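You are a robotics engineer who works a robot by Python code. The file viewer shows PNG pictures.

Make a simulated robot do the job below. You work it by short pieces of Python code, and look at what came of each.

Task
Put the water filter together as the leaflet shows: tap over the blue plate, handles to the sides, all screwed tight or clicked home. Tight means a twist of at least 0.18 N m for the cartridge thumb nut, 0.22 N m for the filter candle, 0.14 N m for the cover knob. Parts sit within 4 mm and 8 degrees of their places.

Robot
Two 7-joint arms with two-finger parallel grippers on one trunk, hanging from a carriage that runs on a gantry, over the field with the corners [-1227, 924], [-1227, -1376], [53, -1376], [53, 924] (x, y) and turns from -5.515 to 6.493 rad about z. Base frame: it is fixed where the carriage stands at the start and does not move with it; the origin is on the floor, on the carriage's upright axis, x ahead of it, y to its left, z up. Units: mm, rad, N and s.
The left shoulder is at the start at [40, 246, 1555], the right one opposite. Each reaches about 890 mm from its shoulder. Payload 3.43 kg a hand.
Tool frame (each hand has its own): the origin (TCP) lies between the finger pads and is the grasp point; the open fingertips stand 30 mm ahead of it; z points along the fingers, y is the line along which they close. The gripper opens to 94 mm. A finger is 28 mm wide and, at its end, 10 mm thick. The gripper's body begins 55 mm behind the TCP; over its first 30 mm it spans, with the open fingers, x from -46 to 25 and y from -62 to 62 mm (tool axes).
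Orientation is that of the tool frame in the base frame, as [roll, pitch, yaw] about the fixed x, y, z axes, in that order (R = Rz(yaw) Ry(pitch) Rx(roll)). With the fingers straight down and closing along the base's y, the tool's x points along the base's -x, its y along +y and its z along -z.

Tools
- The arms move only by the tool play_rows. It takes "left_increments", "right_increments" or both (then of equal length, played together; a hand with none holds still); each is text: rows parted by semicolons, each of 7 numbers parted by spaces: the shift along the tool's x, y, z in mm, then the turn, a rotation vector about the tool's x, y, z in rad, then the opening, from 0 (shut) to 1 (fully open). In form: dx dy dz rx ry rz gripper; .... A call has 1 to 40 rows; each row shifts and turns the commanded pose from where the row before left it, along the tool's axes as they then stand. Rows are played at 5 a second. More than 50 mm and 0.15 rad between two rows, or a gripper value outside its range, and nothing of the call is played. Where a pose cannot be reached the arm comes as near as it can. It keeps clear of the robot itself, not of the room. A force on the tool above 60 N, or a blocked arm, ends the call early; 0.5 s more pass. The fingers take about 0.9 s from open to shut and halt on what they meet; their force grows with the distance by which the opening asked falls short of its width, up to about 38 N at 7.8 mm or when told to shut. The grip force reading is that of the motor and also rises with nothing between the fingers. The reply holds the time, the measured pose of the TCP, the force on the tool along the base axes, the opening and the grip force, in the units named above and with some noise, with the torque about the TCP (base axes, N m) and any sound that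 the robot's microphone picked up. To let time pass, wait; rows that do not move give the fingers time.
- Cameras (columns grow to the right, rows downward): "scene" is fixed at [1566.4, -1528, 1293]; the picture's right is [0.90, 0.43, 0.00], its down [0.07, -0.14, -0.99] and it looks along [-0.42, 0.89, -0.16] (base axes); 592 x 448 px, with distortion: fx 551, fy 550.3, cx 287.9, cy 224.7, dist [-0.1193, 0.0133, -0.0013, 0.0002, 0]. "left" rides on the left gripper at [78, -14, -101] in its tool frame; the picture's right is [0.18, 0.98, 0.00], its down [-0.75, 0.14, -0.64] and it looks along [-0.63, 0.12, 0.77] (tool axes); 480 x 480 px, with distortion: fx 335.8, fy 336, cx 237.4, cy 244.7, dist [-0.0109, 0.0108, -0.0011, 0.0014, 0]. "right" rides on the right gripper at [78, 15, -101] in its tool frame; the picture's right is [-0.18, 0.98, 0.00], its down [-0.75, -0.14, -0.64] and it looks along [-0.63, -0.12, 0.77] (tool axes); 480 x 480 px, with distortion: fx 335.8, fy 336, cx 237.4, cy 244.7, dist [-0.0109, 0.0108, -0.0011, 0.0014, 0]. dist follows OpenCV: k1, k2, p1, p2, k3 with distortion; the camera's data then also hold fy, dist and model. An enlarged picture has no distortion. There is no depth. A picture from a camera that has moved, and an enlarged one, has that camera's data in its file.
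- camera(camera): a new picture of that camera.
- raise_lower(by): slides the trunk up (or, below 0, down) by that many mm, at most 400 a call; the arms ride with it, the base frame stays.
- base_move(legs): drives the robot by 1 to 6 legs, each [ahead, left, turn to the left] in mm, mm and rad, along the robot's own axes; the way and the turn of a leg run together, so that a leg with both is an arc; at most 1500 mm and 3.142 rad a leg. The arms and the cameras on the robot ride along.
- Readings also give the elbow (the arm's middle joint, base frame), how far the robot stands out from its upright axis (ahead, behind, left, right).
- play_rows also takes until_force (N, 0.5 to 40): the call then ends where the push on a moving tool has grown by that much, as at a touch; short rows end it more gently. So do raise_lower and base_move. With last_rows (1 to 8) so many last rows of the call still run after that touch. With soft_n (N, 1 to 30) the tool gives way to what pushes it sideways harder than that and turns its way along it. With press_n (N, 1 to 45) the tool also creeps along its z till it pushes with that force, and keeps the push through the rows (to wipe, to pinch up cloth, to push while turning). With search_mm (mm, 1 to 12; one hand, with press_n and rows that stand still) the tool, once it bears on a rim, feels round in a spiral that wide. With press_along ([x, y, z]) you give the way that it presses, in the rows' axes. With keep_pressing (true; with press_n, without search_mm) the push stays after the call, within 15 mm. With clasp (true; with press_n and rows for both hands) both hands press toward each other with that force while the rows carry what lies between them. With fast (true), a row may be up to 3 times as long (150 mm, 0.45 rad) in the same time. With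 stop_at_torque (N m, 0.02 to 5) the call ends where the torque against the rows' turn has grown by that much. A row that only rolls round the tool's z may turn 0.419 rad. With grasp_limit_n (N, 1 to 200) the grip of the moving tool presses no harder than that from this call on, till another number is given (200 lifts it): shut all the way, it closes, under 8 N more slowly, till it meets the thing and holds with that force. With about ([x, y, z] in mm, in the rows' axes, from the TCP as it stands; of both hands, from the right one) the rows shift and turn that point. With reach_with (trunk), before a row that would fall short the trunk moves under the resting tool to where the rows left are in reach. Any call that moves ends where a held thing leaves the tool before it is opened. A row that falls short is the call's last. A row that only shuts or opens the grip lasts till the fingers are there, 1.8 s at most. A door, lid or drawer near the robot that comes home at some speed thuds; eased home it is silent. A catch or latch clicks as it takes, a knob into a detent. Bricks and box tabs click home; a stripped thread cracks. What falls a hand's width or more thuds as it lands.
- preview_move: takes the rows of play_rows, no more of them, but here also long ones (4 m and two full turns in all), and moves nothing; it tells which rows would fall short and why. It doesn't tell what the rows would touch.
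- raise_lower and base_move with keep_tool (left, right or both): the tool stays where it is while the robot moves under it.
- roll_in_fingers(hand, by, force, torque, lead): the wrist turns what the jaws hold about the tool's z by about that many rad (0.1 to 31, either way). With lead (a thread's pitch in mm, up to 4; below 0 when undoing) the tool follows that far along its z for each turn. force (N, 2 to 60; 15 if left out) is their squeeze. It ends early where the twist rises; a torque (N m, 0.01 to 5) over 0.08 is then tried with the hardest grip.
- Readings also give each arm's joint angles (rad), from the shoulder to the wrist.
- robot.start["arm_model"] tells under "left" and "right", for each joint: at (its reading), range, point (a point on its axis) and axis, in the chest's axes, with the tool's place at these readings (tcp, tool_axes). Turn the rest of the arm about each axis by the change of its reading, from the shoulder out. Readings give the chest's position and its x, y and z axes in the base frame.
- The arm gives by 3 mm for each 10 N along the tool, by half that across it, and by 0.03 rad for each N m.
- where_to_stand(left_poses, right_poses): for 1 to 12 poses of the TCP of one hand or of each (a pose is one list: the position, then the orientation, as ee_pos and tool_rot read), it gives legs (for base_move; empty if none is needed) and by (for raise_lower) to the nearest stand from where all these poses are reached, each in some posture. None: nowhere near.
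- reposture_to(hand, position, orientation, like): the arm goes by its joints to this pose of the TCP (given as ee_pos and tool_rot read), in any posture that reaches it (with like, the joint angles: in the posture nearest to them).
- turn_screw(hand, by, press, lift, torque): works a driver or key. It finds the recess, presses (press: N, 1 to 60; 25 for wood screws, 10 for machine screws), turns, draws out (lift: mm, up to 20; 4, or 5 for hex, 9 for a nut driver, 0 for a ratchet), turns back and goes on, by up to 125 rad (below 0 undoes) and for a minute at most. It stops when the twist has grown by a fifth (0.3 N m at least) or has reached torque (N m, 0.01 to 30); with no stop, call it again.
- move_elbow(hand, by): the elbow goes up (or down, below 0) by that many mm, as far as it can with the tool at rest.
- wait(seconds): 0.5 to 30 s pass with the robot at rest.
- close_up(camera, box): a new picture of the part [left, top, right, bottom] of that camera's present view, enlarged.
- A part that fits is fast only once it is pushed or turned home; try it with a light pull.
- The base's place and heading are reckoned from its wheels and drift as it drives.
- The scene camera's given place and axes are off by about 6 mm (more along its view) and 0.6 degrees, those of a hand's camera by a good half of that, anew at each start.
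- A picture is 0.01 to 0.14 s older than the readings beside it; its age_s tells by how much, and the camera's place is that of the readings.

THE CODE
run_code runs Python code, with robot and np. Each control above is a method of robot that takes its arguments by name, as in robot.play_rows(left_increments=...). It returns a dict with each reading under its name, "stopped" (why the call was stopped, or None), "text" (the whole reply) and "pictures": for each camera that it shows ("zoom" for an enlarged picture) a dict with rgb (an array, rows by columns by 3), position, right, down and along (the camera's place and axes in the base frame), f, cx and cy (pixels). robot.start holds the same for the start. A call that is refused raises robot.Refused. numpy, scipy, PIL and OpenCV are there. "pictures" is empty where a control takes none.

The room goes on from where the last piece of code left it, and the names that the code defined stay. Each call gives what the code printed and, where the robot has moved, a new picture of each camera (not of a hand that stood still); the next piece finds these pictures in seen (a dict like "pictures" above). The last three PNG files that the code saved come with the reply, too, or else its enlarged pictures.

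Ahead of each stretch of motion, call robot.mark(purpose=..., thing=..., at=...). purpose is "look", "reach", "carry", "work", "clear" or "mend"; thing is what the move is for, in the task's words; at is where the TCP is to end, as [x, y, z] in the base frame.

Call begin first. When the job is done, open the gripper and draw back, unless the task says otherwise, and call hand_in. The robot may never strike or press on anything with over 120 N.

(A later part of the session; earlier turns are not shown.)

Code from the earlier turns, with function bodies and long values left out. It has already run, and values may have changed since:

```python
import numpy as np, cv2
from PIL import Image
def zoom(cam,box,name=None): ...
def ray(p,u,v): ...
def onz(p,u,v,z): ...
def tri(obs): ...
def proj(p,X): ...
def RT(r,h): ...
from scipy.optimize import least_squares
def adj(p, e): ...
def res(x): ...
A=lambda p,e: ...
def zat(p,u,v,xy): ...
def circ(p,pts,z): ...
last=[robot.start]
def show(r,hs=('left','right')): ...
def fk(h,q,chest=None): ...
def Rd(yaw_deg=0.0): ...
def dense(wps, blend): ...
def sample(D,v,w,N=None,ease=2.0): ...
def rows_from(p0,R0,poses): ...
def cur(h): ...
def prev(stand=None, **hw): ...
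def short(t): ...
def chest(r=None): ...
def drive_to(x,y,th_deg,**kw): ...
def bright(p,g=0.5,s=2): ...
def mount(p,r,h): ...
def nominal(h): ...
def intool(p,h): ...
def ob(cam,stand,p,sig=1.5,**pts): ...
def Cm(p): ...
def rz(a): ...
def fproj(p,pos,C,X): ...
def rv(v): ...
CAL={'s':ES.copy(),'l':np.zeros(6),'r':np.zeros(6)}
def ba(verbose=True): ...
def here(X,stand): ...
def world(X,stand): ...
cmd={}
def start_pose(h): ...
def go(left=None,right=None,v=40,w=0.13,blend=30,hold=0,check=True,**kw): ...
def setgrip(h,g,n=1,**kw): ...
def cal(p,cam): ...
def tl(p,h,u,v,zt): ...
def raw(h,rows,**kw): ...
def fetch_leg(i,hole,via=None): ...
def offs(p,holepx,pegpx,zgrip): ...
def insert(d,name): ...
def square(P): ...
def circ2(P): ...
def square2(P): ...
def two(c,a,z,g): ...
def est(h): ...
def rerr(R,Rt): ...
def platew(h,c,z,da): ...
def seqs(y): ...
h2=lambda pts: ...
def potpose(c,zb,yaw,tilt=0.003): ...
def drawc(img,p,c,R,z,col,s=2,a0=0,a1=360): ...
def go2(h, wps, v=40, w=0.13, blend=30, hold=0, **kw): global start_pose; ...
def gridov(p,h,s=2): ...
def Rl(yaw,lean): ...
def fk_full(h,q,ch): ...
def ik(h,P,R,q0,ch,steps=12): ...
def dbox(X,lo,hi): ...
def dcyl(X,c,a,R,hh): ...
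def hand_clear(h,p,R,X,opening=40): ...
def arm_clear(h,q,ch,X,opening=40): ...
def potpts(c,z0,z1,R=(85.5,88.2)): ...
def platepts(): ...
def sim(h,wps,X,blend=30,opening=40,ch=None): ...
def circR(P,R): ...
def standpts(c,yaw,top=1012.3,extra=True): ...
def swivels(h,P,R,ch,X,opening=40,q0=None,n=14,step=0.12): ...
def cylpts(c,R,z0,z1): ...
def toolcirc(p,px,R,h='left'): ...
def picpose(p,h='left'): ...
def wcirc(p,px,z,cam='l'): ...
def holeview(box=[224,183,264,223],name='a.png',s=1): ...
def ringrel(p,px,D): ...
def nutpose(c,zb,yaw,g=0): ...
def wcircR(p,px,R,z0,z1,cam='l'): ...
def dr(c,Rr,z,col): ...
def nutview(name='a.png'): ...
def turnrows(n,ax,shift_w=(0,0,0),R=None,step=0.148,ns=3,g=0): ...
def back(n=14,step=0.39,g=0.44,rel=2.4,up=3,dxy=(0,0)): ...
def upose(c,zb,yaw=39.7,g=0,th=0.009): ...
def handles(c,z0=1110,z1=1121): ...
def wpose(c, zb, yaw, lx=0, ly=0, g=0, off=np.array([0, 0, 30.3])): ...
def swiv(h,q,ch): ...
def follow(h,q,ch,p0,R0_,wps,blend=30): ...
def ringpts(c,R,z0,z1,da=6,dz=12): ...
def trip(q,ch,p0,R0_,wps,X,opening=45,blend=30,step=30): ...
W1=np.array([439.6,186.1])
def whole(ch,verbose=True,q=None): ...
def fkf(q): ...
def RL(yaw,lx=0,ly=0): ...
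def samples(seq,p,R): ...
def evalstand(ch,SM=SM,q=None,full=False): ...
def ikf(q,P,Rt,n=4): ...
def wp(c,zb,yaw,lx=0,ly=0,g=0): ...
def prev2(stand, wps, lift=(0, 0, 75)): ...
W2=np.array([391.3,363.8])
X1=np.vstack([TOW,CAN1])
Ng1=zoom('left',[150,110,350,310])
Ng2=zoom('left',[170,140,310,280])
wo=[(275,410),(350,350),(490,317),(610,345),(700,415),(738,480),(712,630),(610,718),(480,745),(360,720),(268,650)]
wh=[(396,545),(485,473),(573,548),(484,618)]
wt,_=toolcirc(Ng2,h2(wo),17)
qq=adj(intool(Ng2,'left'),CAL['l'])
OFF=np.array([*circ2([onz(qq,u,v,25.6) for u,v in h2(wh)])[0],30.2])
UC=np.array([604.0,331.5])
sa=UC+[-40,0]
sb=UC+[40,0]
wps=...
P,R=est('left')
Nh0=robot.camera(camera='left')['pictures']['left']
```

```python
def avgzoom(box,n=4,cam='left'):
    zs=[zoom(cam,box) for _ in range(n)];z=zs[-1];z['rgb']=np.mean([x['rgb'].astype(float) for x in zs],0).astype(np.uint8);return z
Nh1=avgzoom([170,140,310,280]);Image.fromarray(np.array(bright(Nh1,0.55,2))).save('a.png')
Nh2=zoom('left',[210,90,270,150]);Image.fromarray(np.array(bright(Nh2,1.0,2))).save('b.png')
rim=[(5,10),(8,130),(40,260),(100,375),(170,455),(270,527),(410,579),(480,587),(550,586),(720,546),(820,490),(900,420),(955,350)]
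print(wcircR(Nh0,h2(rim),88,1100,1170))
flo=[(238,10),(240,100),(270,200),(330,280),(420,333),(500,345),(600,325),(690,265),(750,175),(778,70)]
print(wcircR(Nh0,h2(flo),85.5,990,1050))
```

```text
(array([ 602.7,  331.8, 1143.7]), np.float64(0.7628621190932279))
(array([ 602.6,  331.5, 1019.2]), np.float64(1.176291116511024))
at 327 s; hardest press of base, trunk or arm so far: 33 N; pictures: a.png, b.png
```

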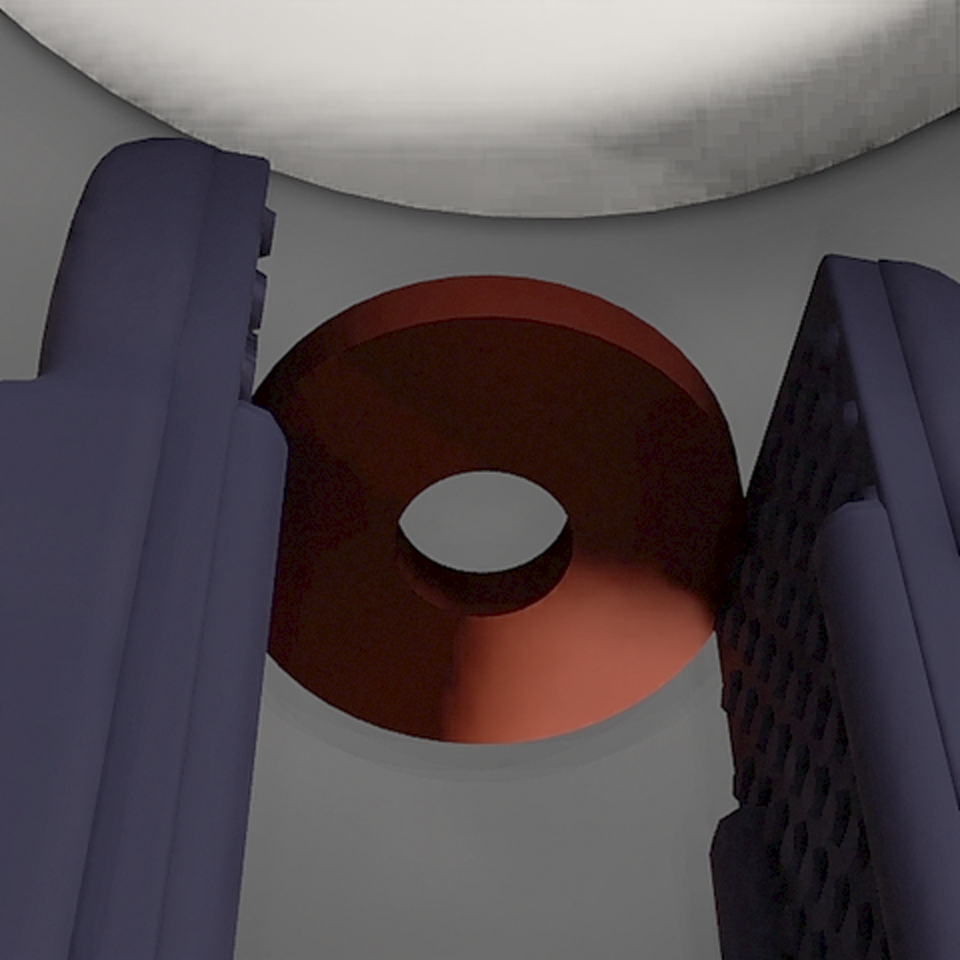

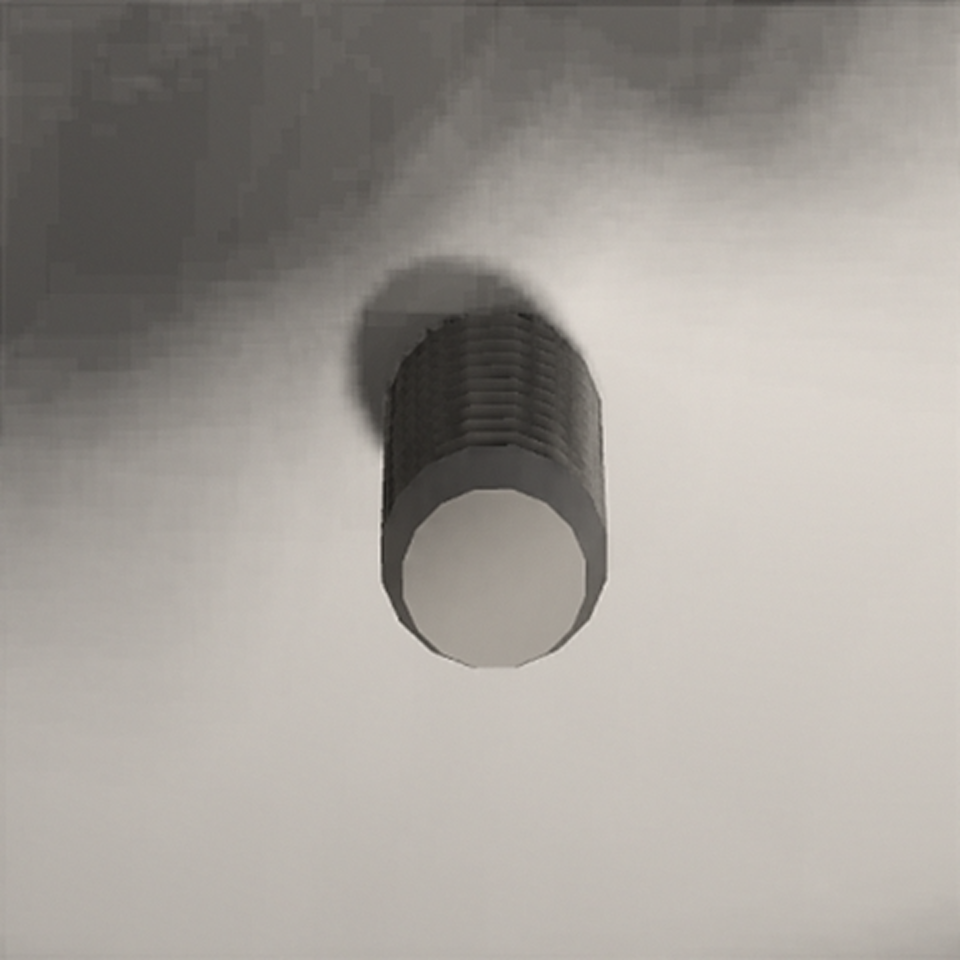

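```python
st=[(403,579),(494,489),(585,579),(494,668)]
for z in (1034,1036.5,1039): print(z,wcirc(Nh2,h2(st),z))
print('base',wcirc(Nh2,h2([(385,405),(420,338),(494,309),(570,340),(602,410)]),1018))
sA_=wcirc(Nh2,h2(st),1036.5)[0]
Pp,Rp=picpose(Nh2);print(Pp+Rp@OFF)
UPP=potpts((602.7,331.8),1017,1143.5,R=(85.3,88.2))
for zb in (1043,1030,1020): P_,R_,_=wp(sA_,zb,180,2);print(zb,{k:round(v,1) for k,v in hand_clear('left',P_,R_,UPP,42).items()})
cmd['left']=est('left')
r=go2('left',[wp(sA_+[1,0],1110,180,2),wp(sA_,1043.5,180,2)],v=20,until_force=5)
P,R=est('left');print(P+R@OFF,rerr(R,wps[-1][1]))
Nh3=avgzoom([170,140,310,280]);Image.fromarray(np.array(bright(Nh3,0.55,2))).save('a.png')
z=zoom('scene',[236,140,300,196]);Image.fromarray(np.array(bright(z,0.6,2))).save('b.png')
```

```text
1034 (array([562.2, 331.7]), np.float64(3.9567290170212632), np.float64(0.011340188327506606))
1036.5 (array([563.2, 331.9]), np.float64(3.91326803931063), np.float64(0.011215626966819325))
1039 (array([564.3, 332.1]), np.float64(3.86980706169005), np.float64(0.011091065515208332))
base (array([562.9, 331.8]), np.float64(4.9571771483043685), np.float64(0.010395143427159859))
[ 564.3  332.4 1137.7]
1043 {'body': np.float64(9.5), 'cam': np.float64(25.9), 'fing': np.float64(28.2)}
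1030 {'body': np.float64(9.6), 'cam': np.float64(17.4), 'fing': np.float64(28.3)}
1020 {'body': np.float64(9.5), 'cam': np.float64(10.9), 'fing': np.float64(28.2)}
rows 7
t 331.4 stopped: None
left pos [574.3, 332.0, 1074.2] rot [3.137, 0.036, 0.004] F [-1.4, 0.5, -0.6] T [0.02, 0.01, 0.0] open 32.7 grip 22.4
   q [0.642, 1.531, -1.347, 1.306, -0.895, 0.171, -0.637] elbow [399.9, 466.4, 1518.2]
  | left joints allow a turn about the tool's z of: [2.269, -3.665]
  | hardest press of base, trunk or arm so far: 33 N
[ 563.8  331.6 1043.8] [-0.0045, 0.0014, 0.0033]
at 331 s; hardest press of base, trunk or arm so far: 33 N; pictures: scene, left, a.png, b.png
```

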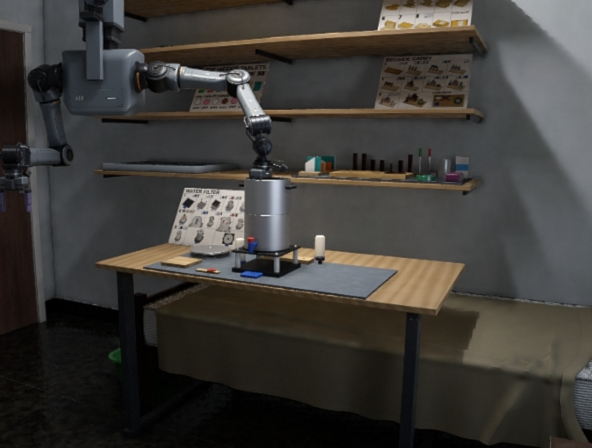

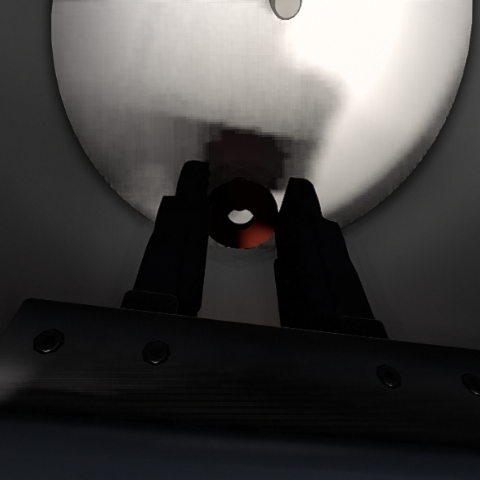

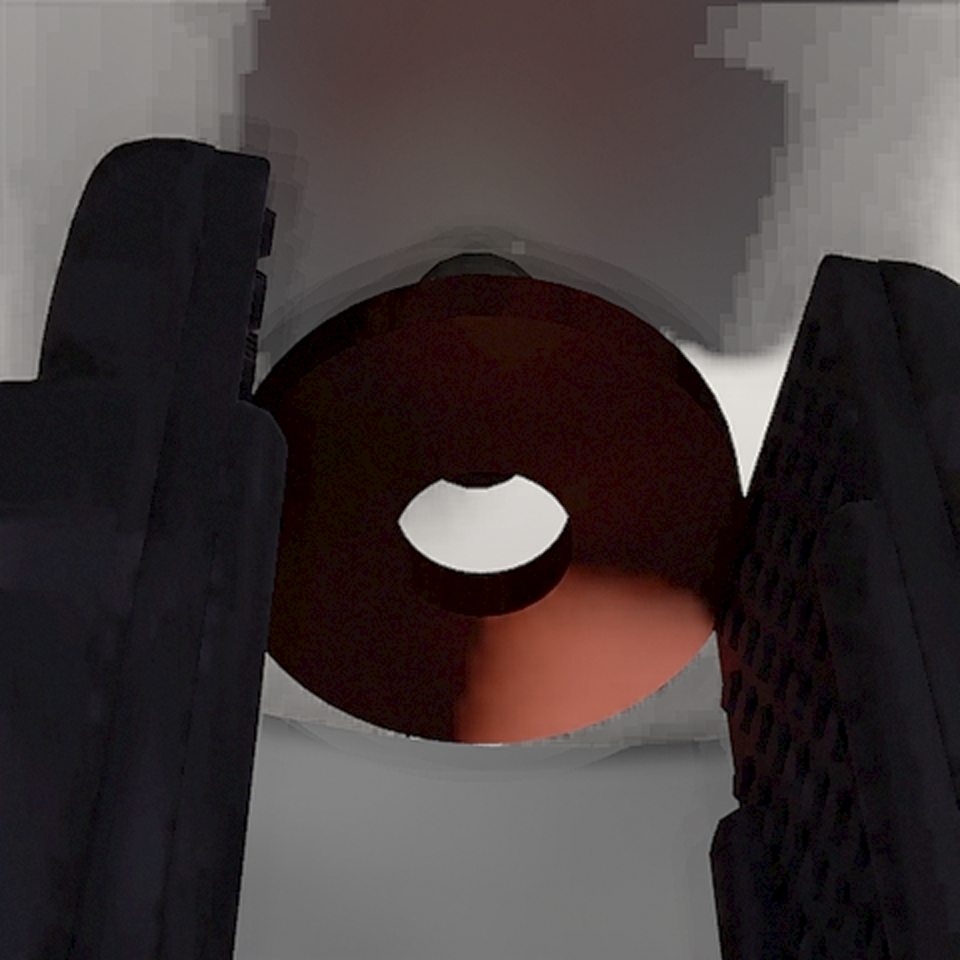

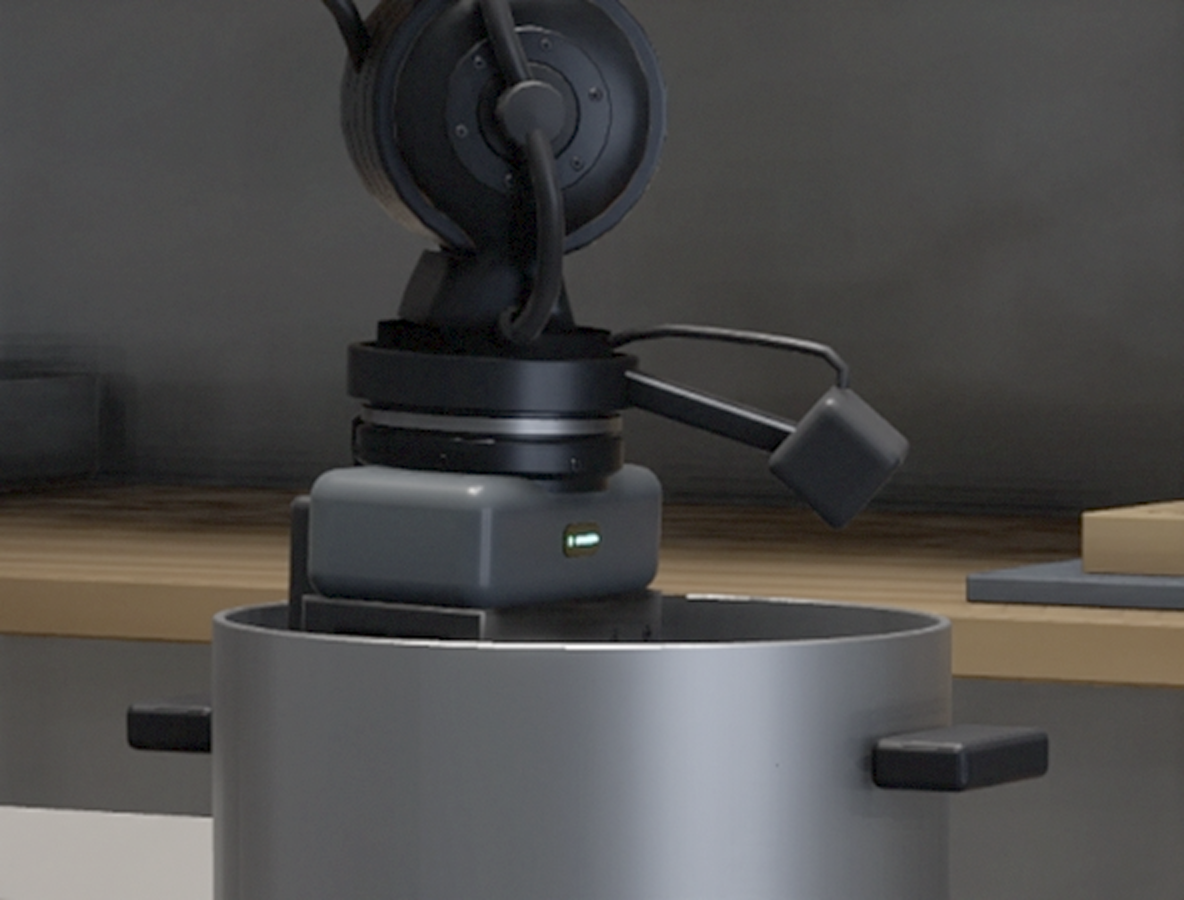

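```python
def arcfit(p,px,z,Rr,c0):
    q=cal(p,'l');X=np.array([onz(q,u,v,z)[:2] for u,v in px]);return least_squares(lambda c:np.linalg.norm(X-c,axis=1)-Rr,c0).x
Pp,Rp=picpose(Nh3);print('washer',Pp+Rp@OFF)
print('top',arcfit(Nh3,h2([(441,477),(458,486),(478,489),(500,485),(518,475)]),1036.5,3.95,sA_),'base',arcfit(Nh3,h2([(422,283),(440,263),(476,253),(510,260),(532,278)]),1018,5,sA_))
```

```text
washer [ 563.2  331.7 1043.2]
top [563.6 332.2] base [562.5 332. ]
at 331 s; hardest press of base, trunk or arm so far: 33 N; pictures: none, as the robot has not moved
```

```python
r=go2('left',[wp(sA_+[0,0.3],1018.5,180,1.5)],v=3,until_force=3)
P,R=est('left');print(P+R@OFF)
Nh4=avgzoom([170,140,310,280]);Image.fromarray(np.array(bright(Nh4,0.55,2))).save('a.png')
z=zoom('scene',[236,140,300,196]);Image.fromarray(np.array(bright(z,0.6,1))).save('b.png')
```

```text
rows 11
t 333.2 stopped: stopped in row 7 (left hand): the force on the tool changed by as much as was asked; the commanded pose now lies on the row's line, as far along as the tool got
left pos [576.1, 331.8, 1065.5] rot [-3.131, 0.034, 0.004] F [-0.1, -1.1, 0.1] T [0.01, -0.01, -0.02] open 32.7 grip 22.3
   q [0.635, 1.506, -1.349, 1.278, -0.895, 0.159, -0.642] elbow [401.0, 459.4, 1510.4]
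  | left joints allow a turn about the tool's z of: [2.269, -3.665]
  | hardest press of base, trunk or arm so far: 33 N
  | stopped in row 7 (left hand): the force on the tool changed by as much as was asked; the commanded pose now lies on the row's line, as far along as the tool got
[ 566.2  332.  1035.4]
at 333 s; hardest press of base, trunk or arm so far: 33 N; pictures: scene, left, a.png, b.png
```

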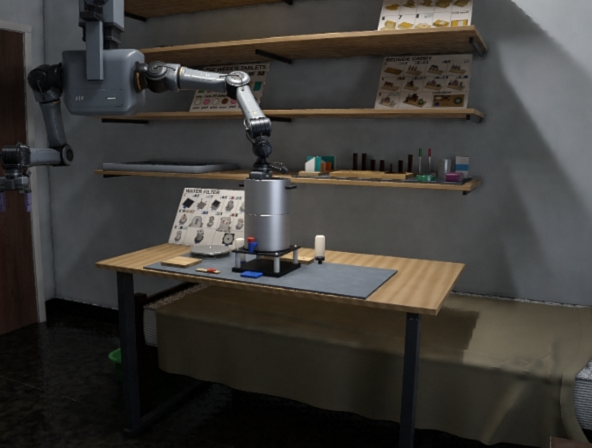

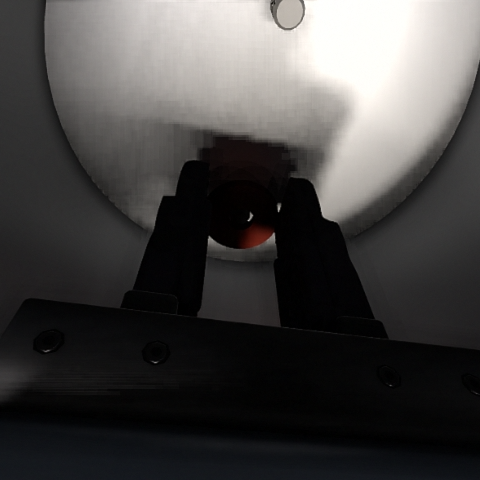

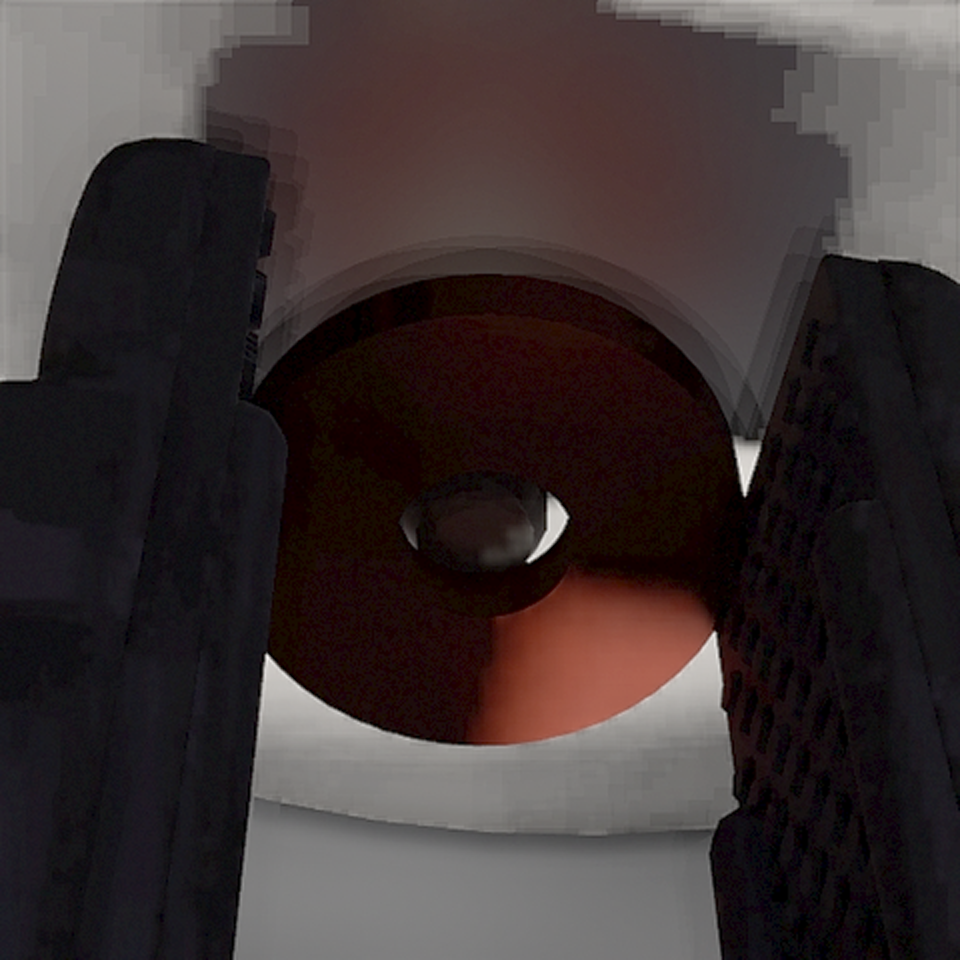

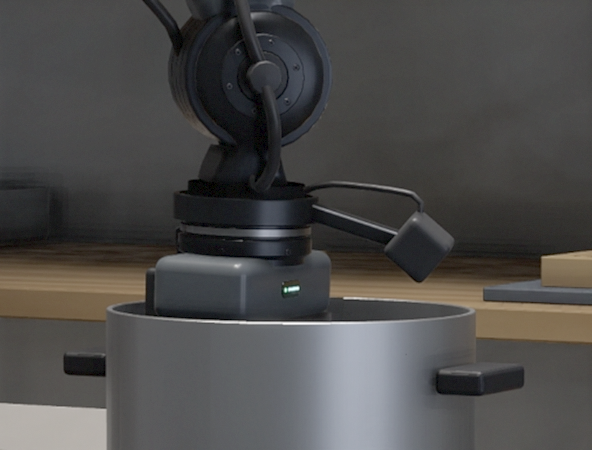

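```python
Nh5=avgzoom([225,200,257,232],6);a=Nh5['rgb'].astype(float);a=np.clip(a/50,0,1)**0.6*255;Image.fromarray(cv2.resize(a.astype(np.uint8),None,fx=2,fy=2,interpolation=cv2.INTER_CUBIC)).save('a.png')
Nh6=zoom('left',[255,0,315,60]);Image.fromarray(np.array(bright(Nh6,1,2))).save('b.png')
```

```text
at 333 s; hardest press of base, trunk or arm so far: 33 N; pictures: a.png, b.png
```

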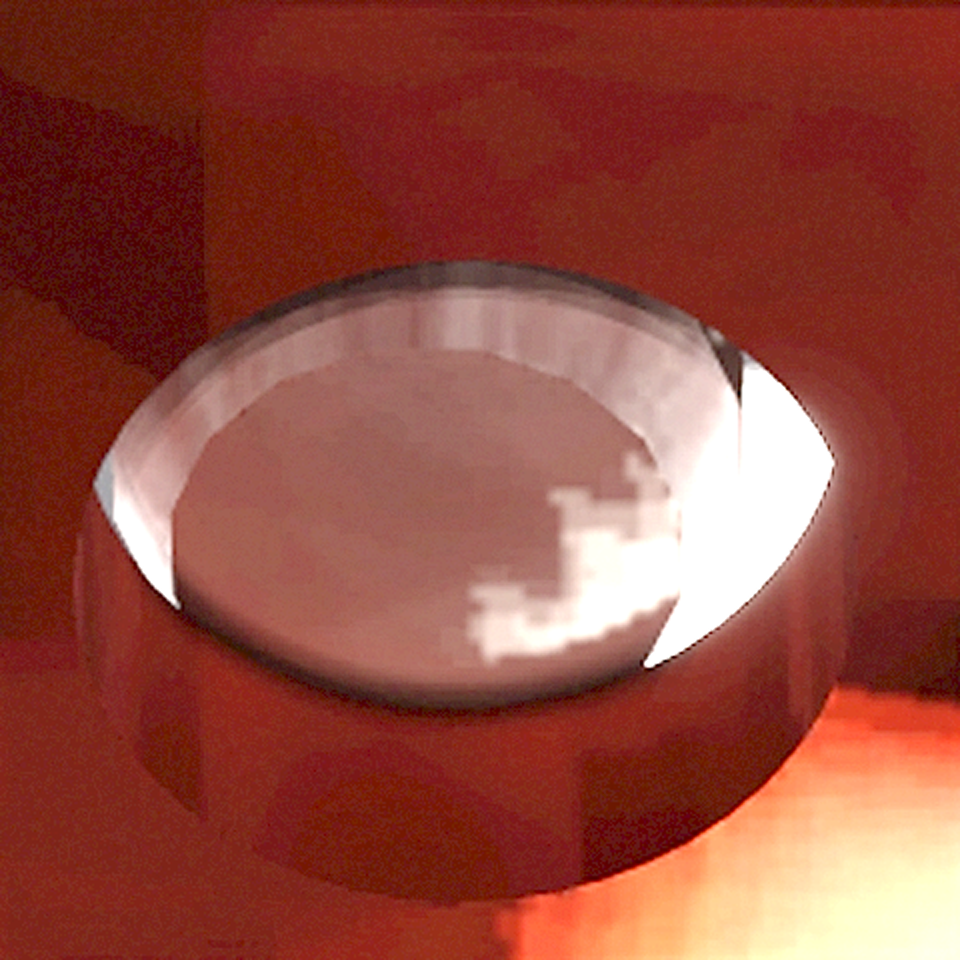

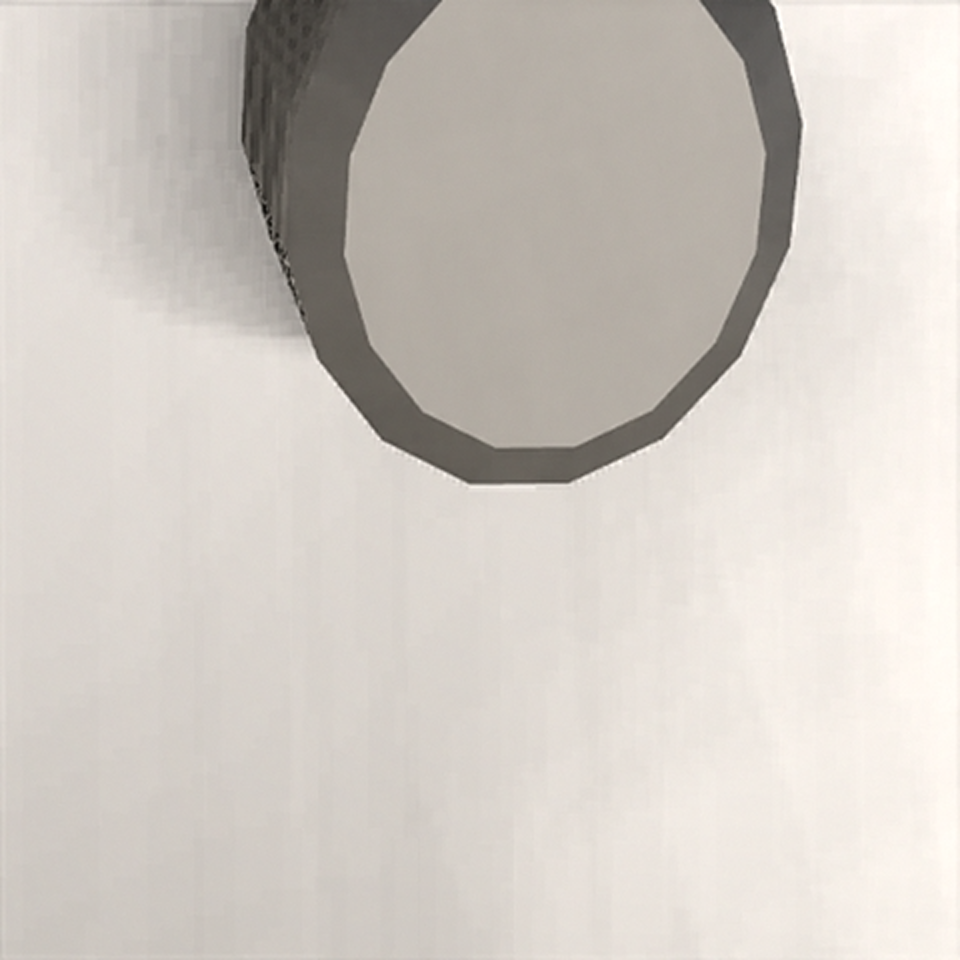

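```python
qq=adj(intool(Nh5,'left'),CAL['l'])
top=h2([(175,580),(174,510),(208,440),(275,382),(370,350),(480,350),(570,382),(645,440),(681,510),(680,590),(647,662)])
hb=h2([(97,490),(180,608),(300,680),(440,712),(560,700),(650,664),(770,575),(834,465)])
for z in (29.6,30.2,31): print(z,circ2([onz(qq,u,v,z) for u,v in top]),circ2([onz(qq,u,v,z) for u,v in hb]))
print(wcirc(Nh6,h2([(440,2),(386,65),(350,157),(344,253),(370,345),(423,411),(496,448),(577,447),(653,411),(717,343),(756,250),(765,153),(743,60)]),1036))
Pp,Rp=picpose(Nh5);print(Pp+Rp@OFF)
```

```text
29.6 (array([-11.2,   0. ]), np.float64(3.9721185789131384), np.float64(0.05203510155210722)) (array([-8.3,  0. ]), np.float64(5.809709352818141), np.float64(0.05868327150494501))
30.2 (array([-11.6,   0.1]), np.float64(3.9909275594083784), np.float64(0.05228150084525085)) (array([-8.7,  0.1]), np.float64(5.837219787798703), np.float64(0.05896115155491888))
31 (array([-12.2,   0.2]), np.float64(4.016006200068681), np.float64(0.05261003323609437)) (array([-9.2,  0.2]), np.float64(5.873900367772737), np.float64(0.05933165828816467))
(array([644.4, 332.3]), np.float64(4.011494303644821), np.float64(0.01838153130642306))
[ 566.2  332.2 1035.2]
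at 333 s; hardest press of base, trunk or arm so far: 33 N; pictures: none, as the robot has not moved
```

```python
r=raw('left','-1.5 0 -0.4 0 0 0 0;-1.4 0 0 0 0 0 0;0 0 0 0 0 0 0')
P,R=est('left');print(P+R@OFF)
def hv(box=[225,200,257,232],name='a.png',n=6,s=50):
    z=avgzoom(box,n);a=np.clip(z['rgb'].astype(float)/s,0,1)**0.6*255;Image.fromarray(cv2.resize(a.astype(np.uint8),None,fx=2,fy=2,interpolation=cv2.INTER_CUBIC)).save(name);return z
Nh7=hv()
```

```text
t 334.0 stopped: None
left pos [572.8, 331.2, 1067.4] rot [-3.131, 0.034, 0.004] F [1.0, 0.4, 0.2] T [0.01, 0.04, -0.01] open 32.7 grip 22.6
   q [0.634, 1.511, -1.349, 1.293, -0.89, 0.155, -0.634] elbow [400.1, 463.8, 1511.6]
  | left joints allow a turn about the tool's z of: [2.269, -3.665]
  | hardest press of base, trunk or arm so far: 33 N
[ 563.1  331.6 1036.4]
at 334 s; hardest press of base, trunk or arm so far: 33 N; pictures: scene, a.png
```

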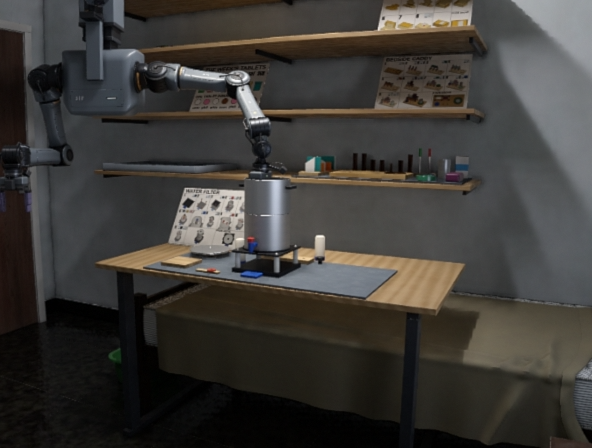

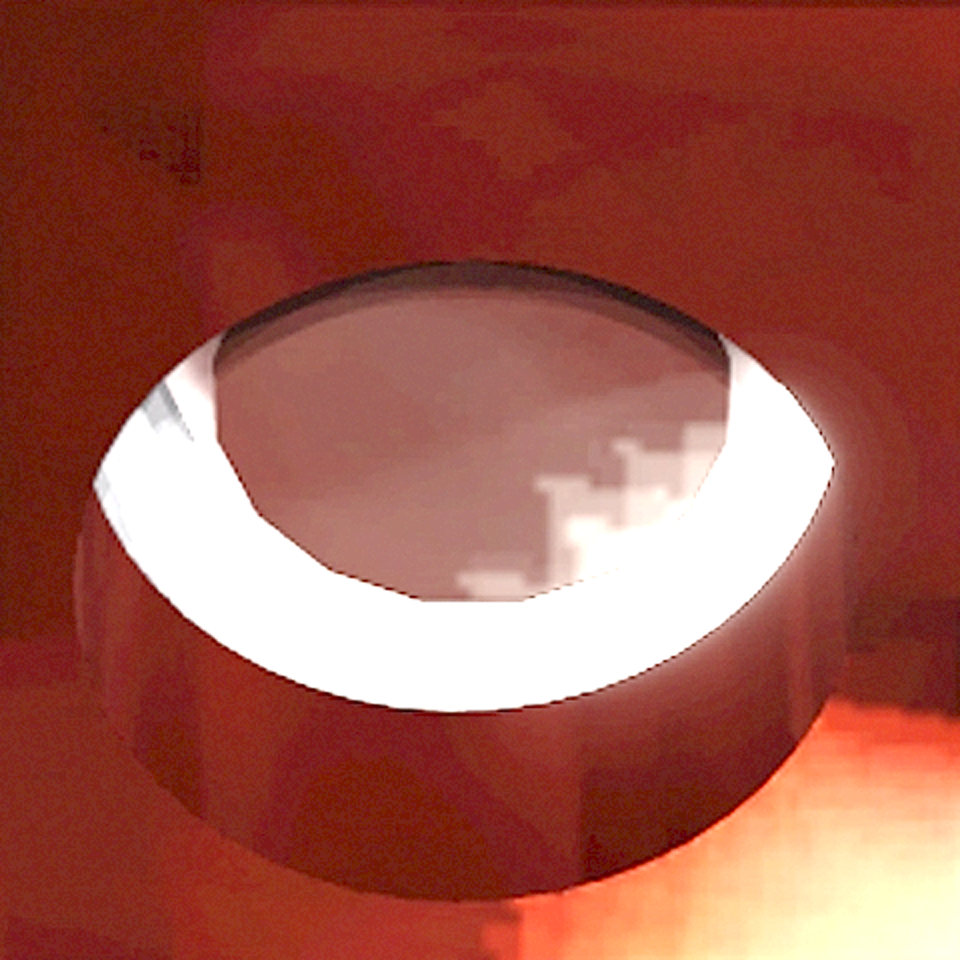

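```python
dn=R.T@np.array([0,0,-1.]);print(dn)
def rowsd(d,n,g=0): return ';'.join(['%.3f %.3f %.3f 0 0 0 %g'%(*d,g)]*n)
r=raw('left',rowsd(dn*1.5+[-0.2,0,0],4)+';'+rowsd(dn*2.5,5),until_force=4)
P,R=est('left');print(P+R@OFF)
Nh8=hv([200,170,285,255])
```

```text
[0. 0. 1.]
t 336.6 stopped: stopped in row 9 (left hand): the force on the tool changed by as much as was asked; the commanded pose now lies on the row's line, as far along as the tool got
left pos [571.9, 331.7, 1050.3] rot [3.141, 0.029, 0.002] F [-0.9, 0.1, -0.3] T [0.02, -0.01, 0.02] open 32.7 grip 21.9
   q [0.607, 1.484, -1.361, 1.264, -0.845, 0.161, -0.632] elbow [400.2, 459.7, 1504.1]
  | left joints allow a turn about the tool's z of: [2.269, -3.665]
  | hardest press of base, trunk or arm so far: 33 N
  | stopped in row 9 (left hand): the force on the tool changed by as much as was asked; the commanded pose now lies on the row's line, as far along as the tool got
[ 561.9  332.  1019.2]
at 337 s; hardest press of base, trunk or arm so far: 33 N; pictures: scene, left, a.png
```

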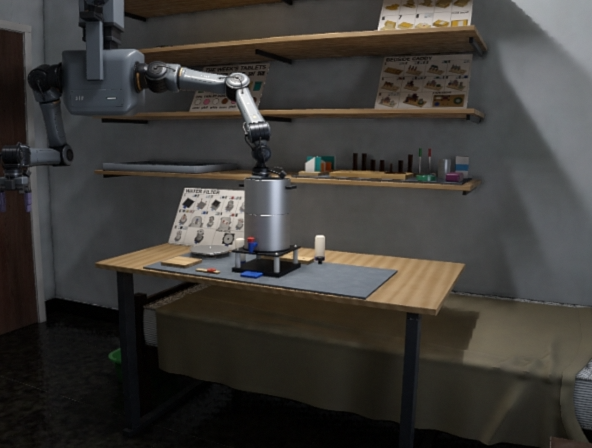

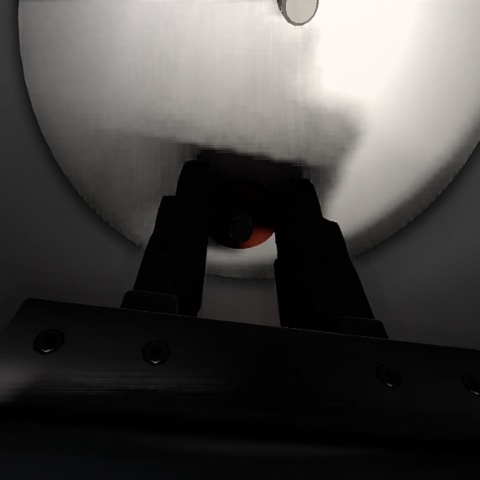

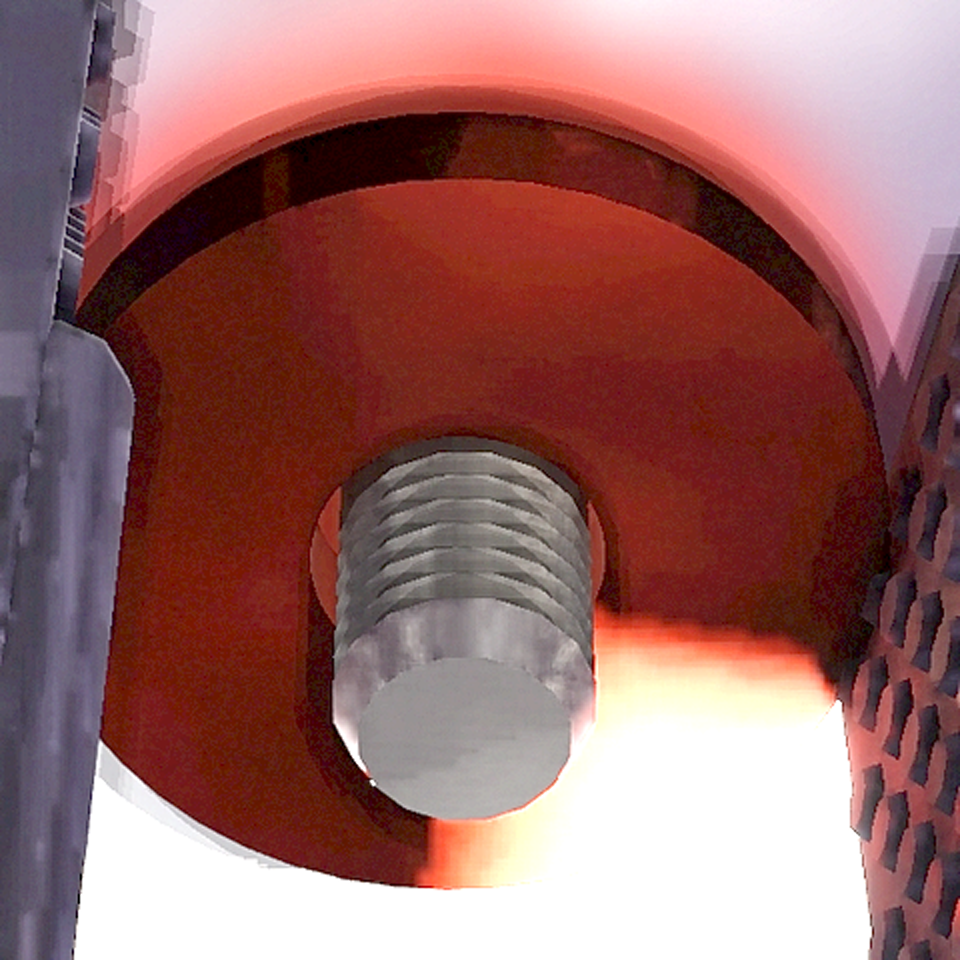

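```python
robot.mark(purpose='clear',thing='red washer',at=list(map(float,wp(sA_+[3,0],1170,180,2)[0])))
r=setgrip('left',0.45);cmd['left']=est('left')
w_up=[wp(sA_+[1.5,0],1050,180,2,g=0.45),wp(sA_+[3,0],1165,180,2,g=0.48)]
r=go2('left',w_up,v=35)
Ni0=robot.camera(camera='left')['pictures']['left'];Image.fromarray(np.array(bright(Ni0,0.8,2))).save('a.png')
OFFn=np.array([-8.5,0,30.3]);OFF=OFFn
wps=[wp((470,240),1180,250,g=0.5),wp(W1+[-5,-5],1050,330,g=0.52),wp(W1,900,355,g=0.52),wp(W1,826,355,g=0.52)]
print(sim('left',wps,X1));print(prev(None,left=wps+[wp(W1,795,355),wp(W1,1000,355),wp(W1,1170,355),wp(sb,1170,355,-2),wp(sb,1018,355,-2)]))
```

```text
t 337.4 stopped: None
left pos [571.9, 331.7, 1050.3] rot [3.141, 0.029, 0.002] F [-0.2, 0.1, 0.8] T [0.0, -0.01, -0.01] open 42.7 grip 0.0
   q [0.607, 1.484, -1.361, 1.264, -0.845, 0.161, -0.632] elbow [400.2, 459.7, 1504.1]
  | left joints allow a turn about the tool's z of: [2.269, -3.665]
  | hardest press of base, trunk or arm so far: 33 N
rows 7
t 339.5 stopped: None
left pos [576.9, 331.7, 1195.2] rot [-3.138, 0.033, 0.002] F [0.5, 0.6, 0.8] T [0.04, 0.01, -0.01] open 44.4 grip 0.0
   q [0.73, 1.723, -1.171, 1.491, -1.168, 0.173, -0.634] elbow [384.8, 501.6, 1573.0]
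  | left joints allow a turn about the tool's z of: [2.443, -3.665]
  | hardest press of base, trunk or arm so far: 33 N
{'fore': (73.2, [431.0, 187.0, 856.0]), 'elbow': (189.9, [431.0, 187.0, 856.0]), 'j5': (62.3, [431.0, 187.0, 856.0]), 'j6': (71.1, [431.0, 187.0, 929.0]), 'body': (59.8, [431.0, 187.0, 856.0]), 'cam': (135.3, [455.0, 224.0, 1161.0]), 'fing': (26.1, [551.0, 312.0, 1199.0])}
every row is in reach
at 339 s; hardest press of base, trunk or arm so far: 33 N; pictures: scene, left, a.png
```

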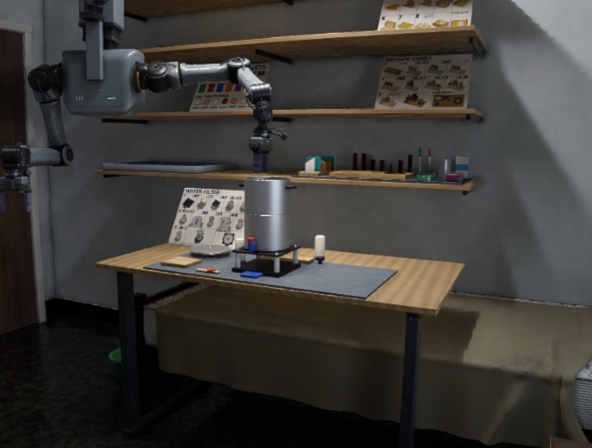

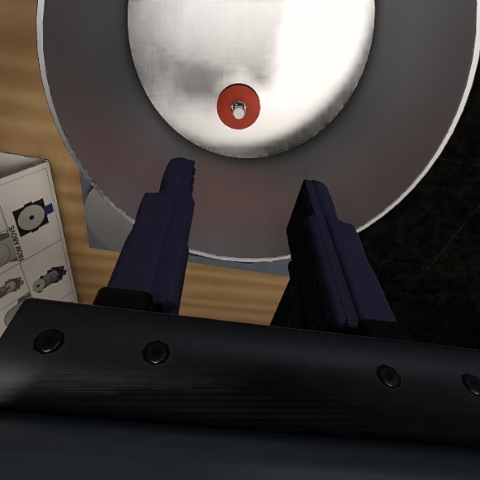

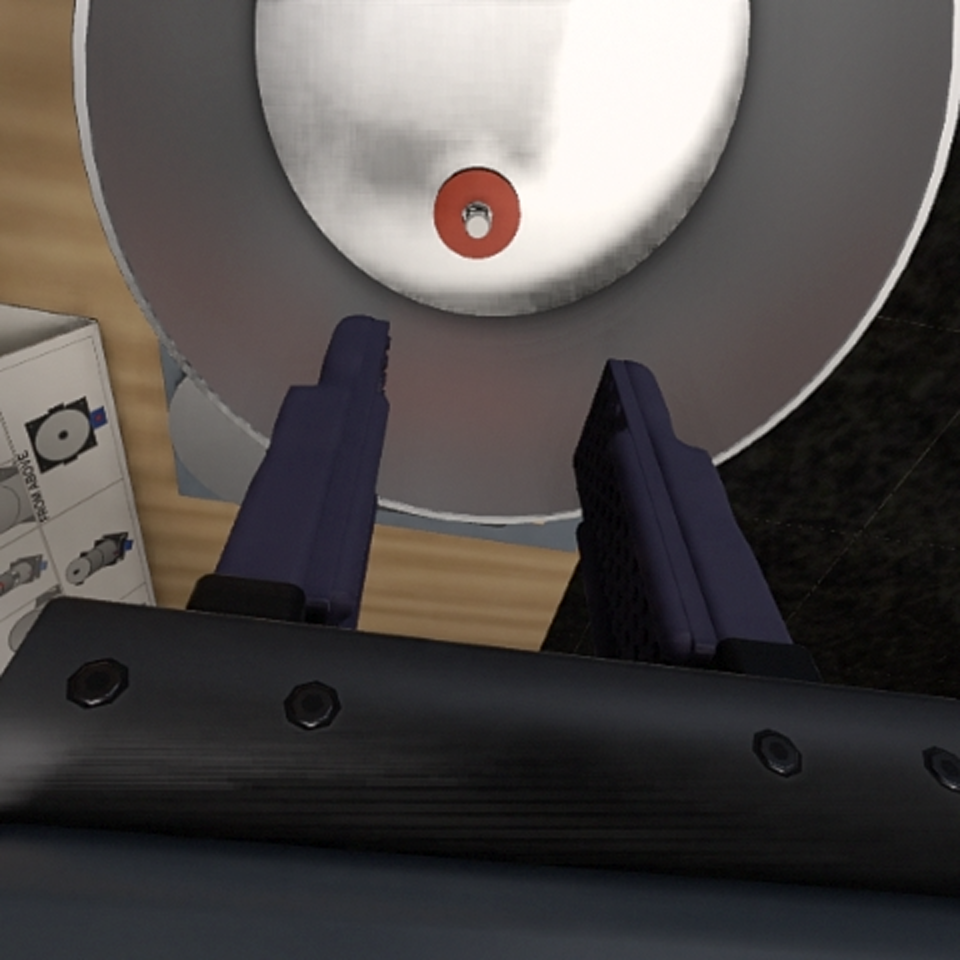

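```python
robot.mark(purpose='reach',thing='red washer',at=list(map(float,wp(W1,795,355)[0])))
r=go(left=wps,v=38,w=0.14,hold=1)
P,R=est('left');print(P,rerr(R,Rd(355)))
Nj0=zoom('left',[140,70,350,280]);Image.fromarray(np.array(bright(Nj0,0.7,2))).save('a.png')
print(arm_clear('left',last[0]['left_joint angles'],chest(),X1,50))
```

```text
rows 28
t 345.3 stopped: None
left pos [432.3, 186.8, 857.8] rot [3.138, 0.0, 3.054] F [0.2, -0.3, -0.1] T [0.02, 0.0, 0.0] open 48.4 grip 0.0
   q [0.524, 0.904, -1.388, 0.998, -0.674, -0.14, 2.56] elbow [357.7, 347.1, 1346.2]
  | left joints allow a turn about the tool's z of: [6.109, -4.887]
  | hardest press of base, trunk or arm so far: 33 N
[432.2 186.5 857.7] [0.0029, -0.0012, -0.0006]
{'fore': 71.5, 'elbow': 189.3, 'j5': 60.1, 'j6': 85.9, 'body': 59.3, 'cam': 175.3, 'fing': 52.4}
at 345 s; hardest press of base, trunk or arm so far: 33 N; pictures: scene, left, a.png
```

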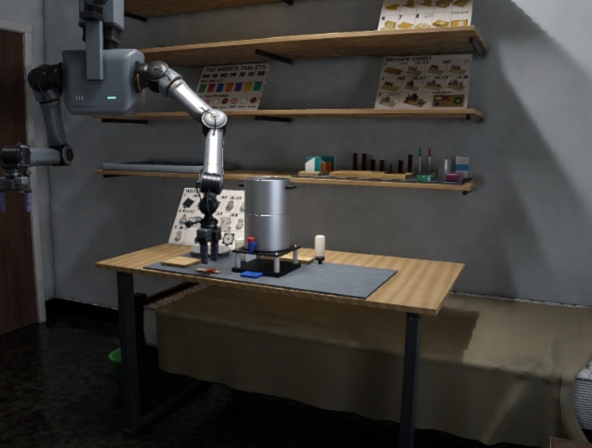

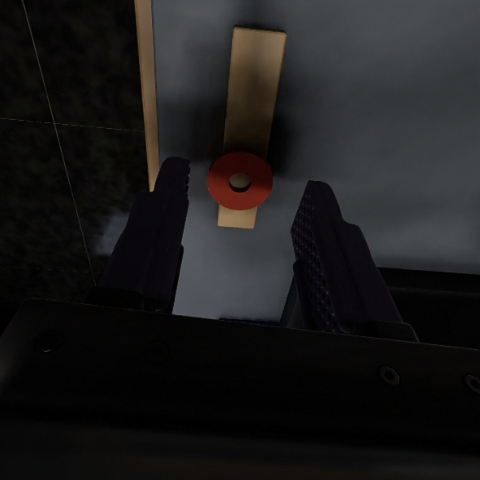

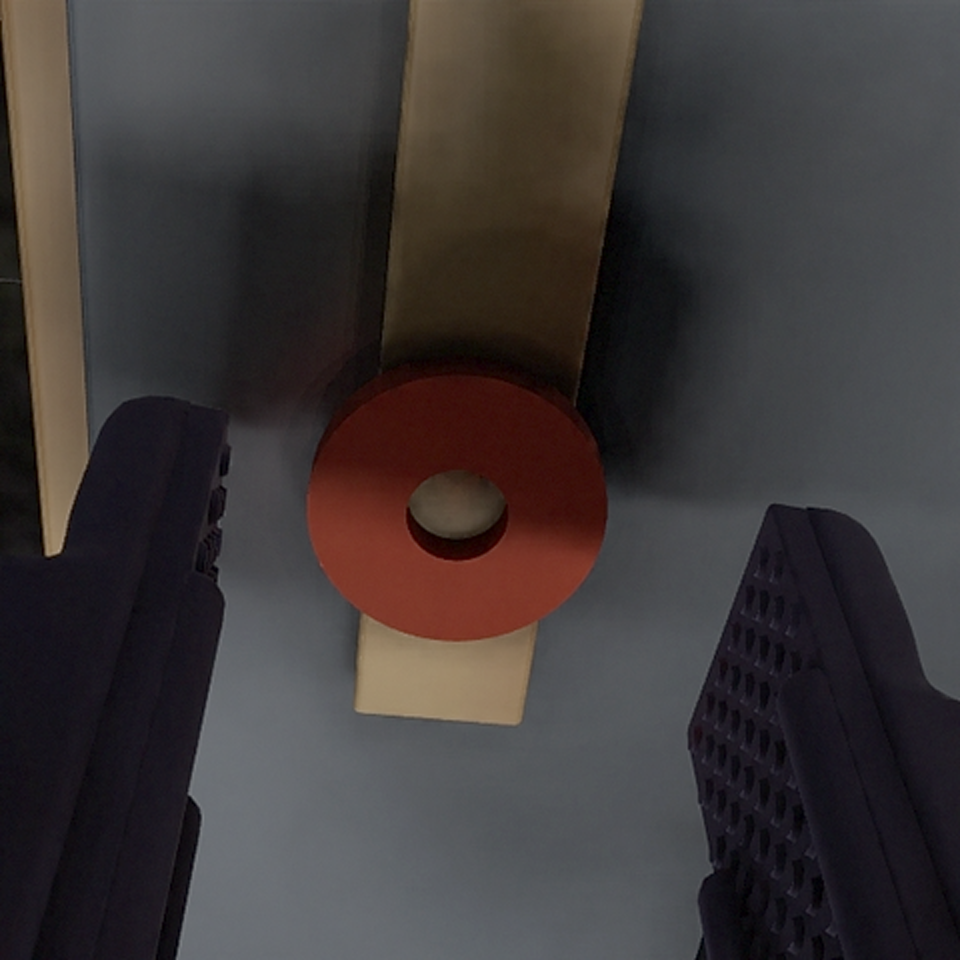

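```python
wo=[(307,505),(333,432),(390,387),(458,375),(530,392),(583,440),(607,508),(585,580),(525,628),(455,640),(380,622),(326,572)]
wt,_=toolcirc(Nj0,h2(wo),17);print(wt,wcircR(Nj0,h2(wo),17,770,830))
d=wt-np.array([-8.7,0.1,25.2]);print(d)
r=raw('left',rowsd(d*0.4,1,0.5)+';'+rowsd(d*0.3,1,0.48)+';'+rowsd(d*0.2,1,0.46)+';'+rowsd(d*0.1,1,0.45))
Nj1=avgzoom([170,140,310,280]);Image.fromarray(np.array(bright(Nj1,0.55,2))).save('a.png')
```

```text
[-7.8 -0.3 56.5] (array([440. , 185.3, 801.2]), np.float64(0.30691464116036116))
[ 0.9 -0.4 31.3]
t 346.9 stopped: None
left pos [431.1, 186.3, 824.8] rot [3.139, -0.003, 3.055] F [-0.2, 0.1, -0.1] T [0.05, -0.03, 0.02] open 46.7 grip 0.1
   q [0.511, 0.78, -1.396, 0.791, -0.635, -0.075, 2.498] elbow [336.4, 322.3, 1321.6]
  | left joints allow a turn about the tool's z of: [6.283, -4.887]
  | hardest press of base, trunk or arm so far: 33 N
at 347 s; hardest press of base, trunk or arm so far: 33 N; pictures: scene, left, a.png
```

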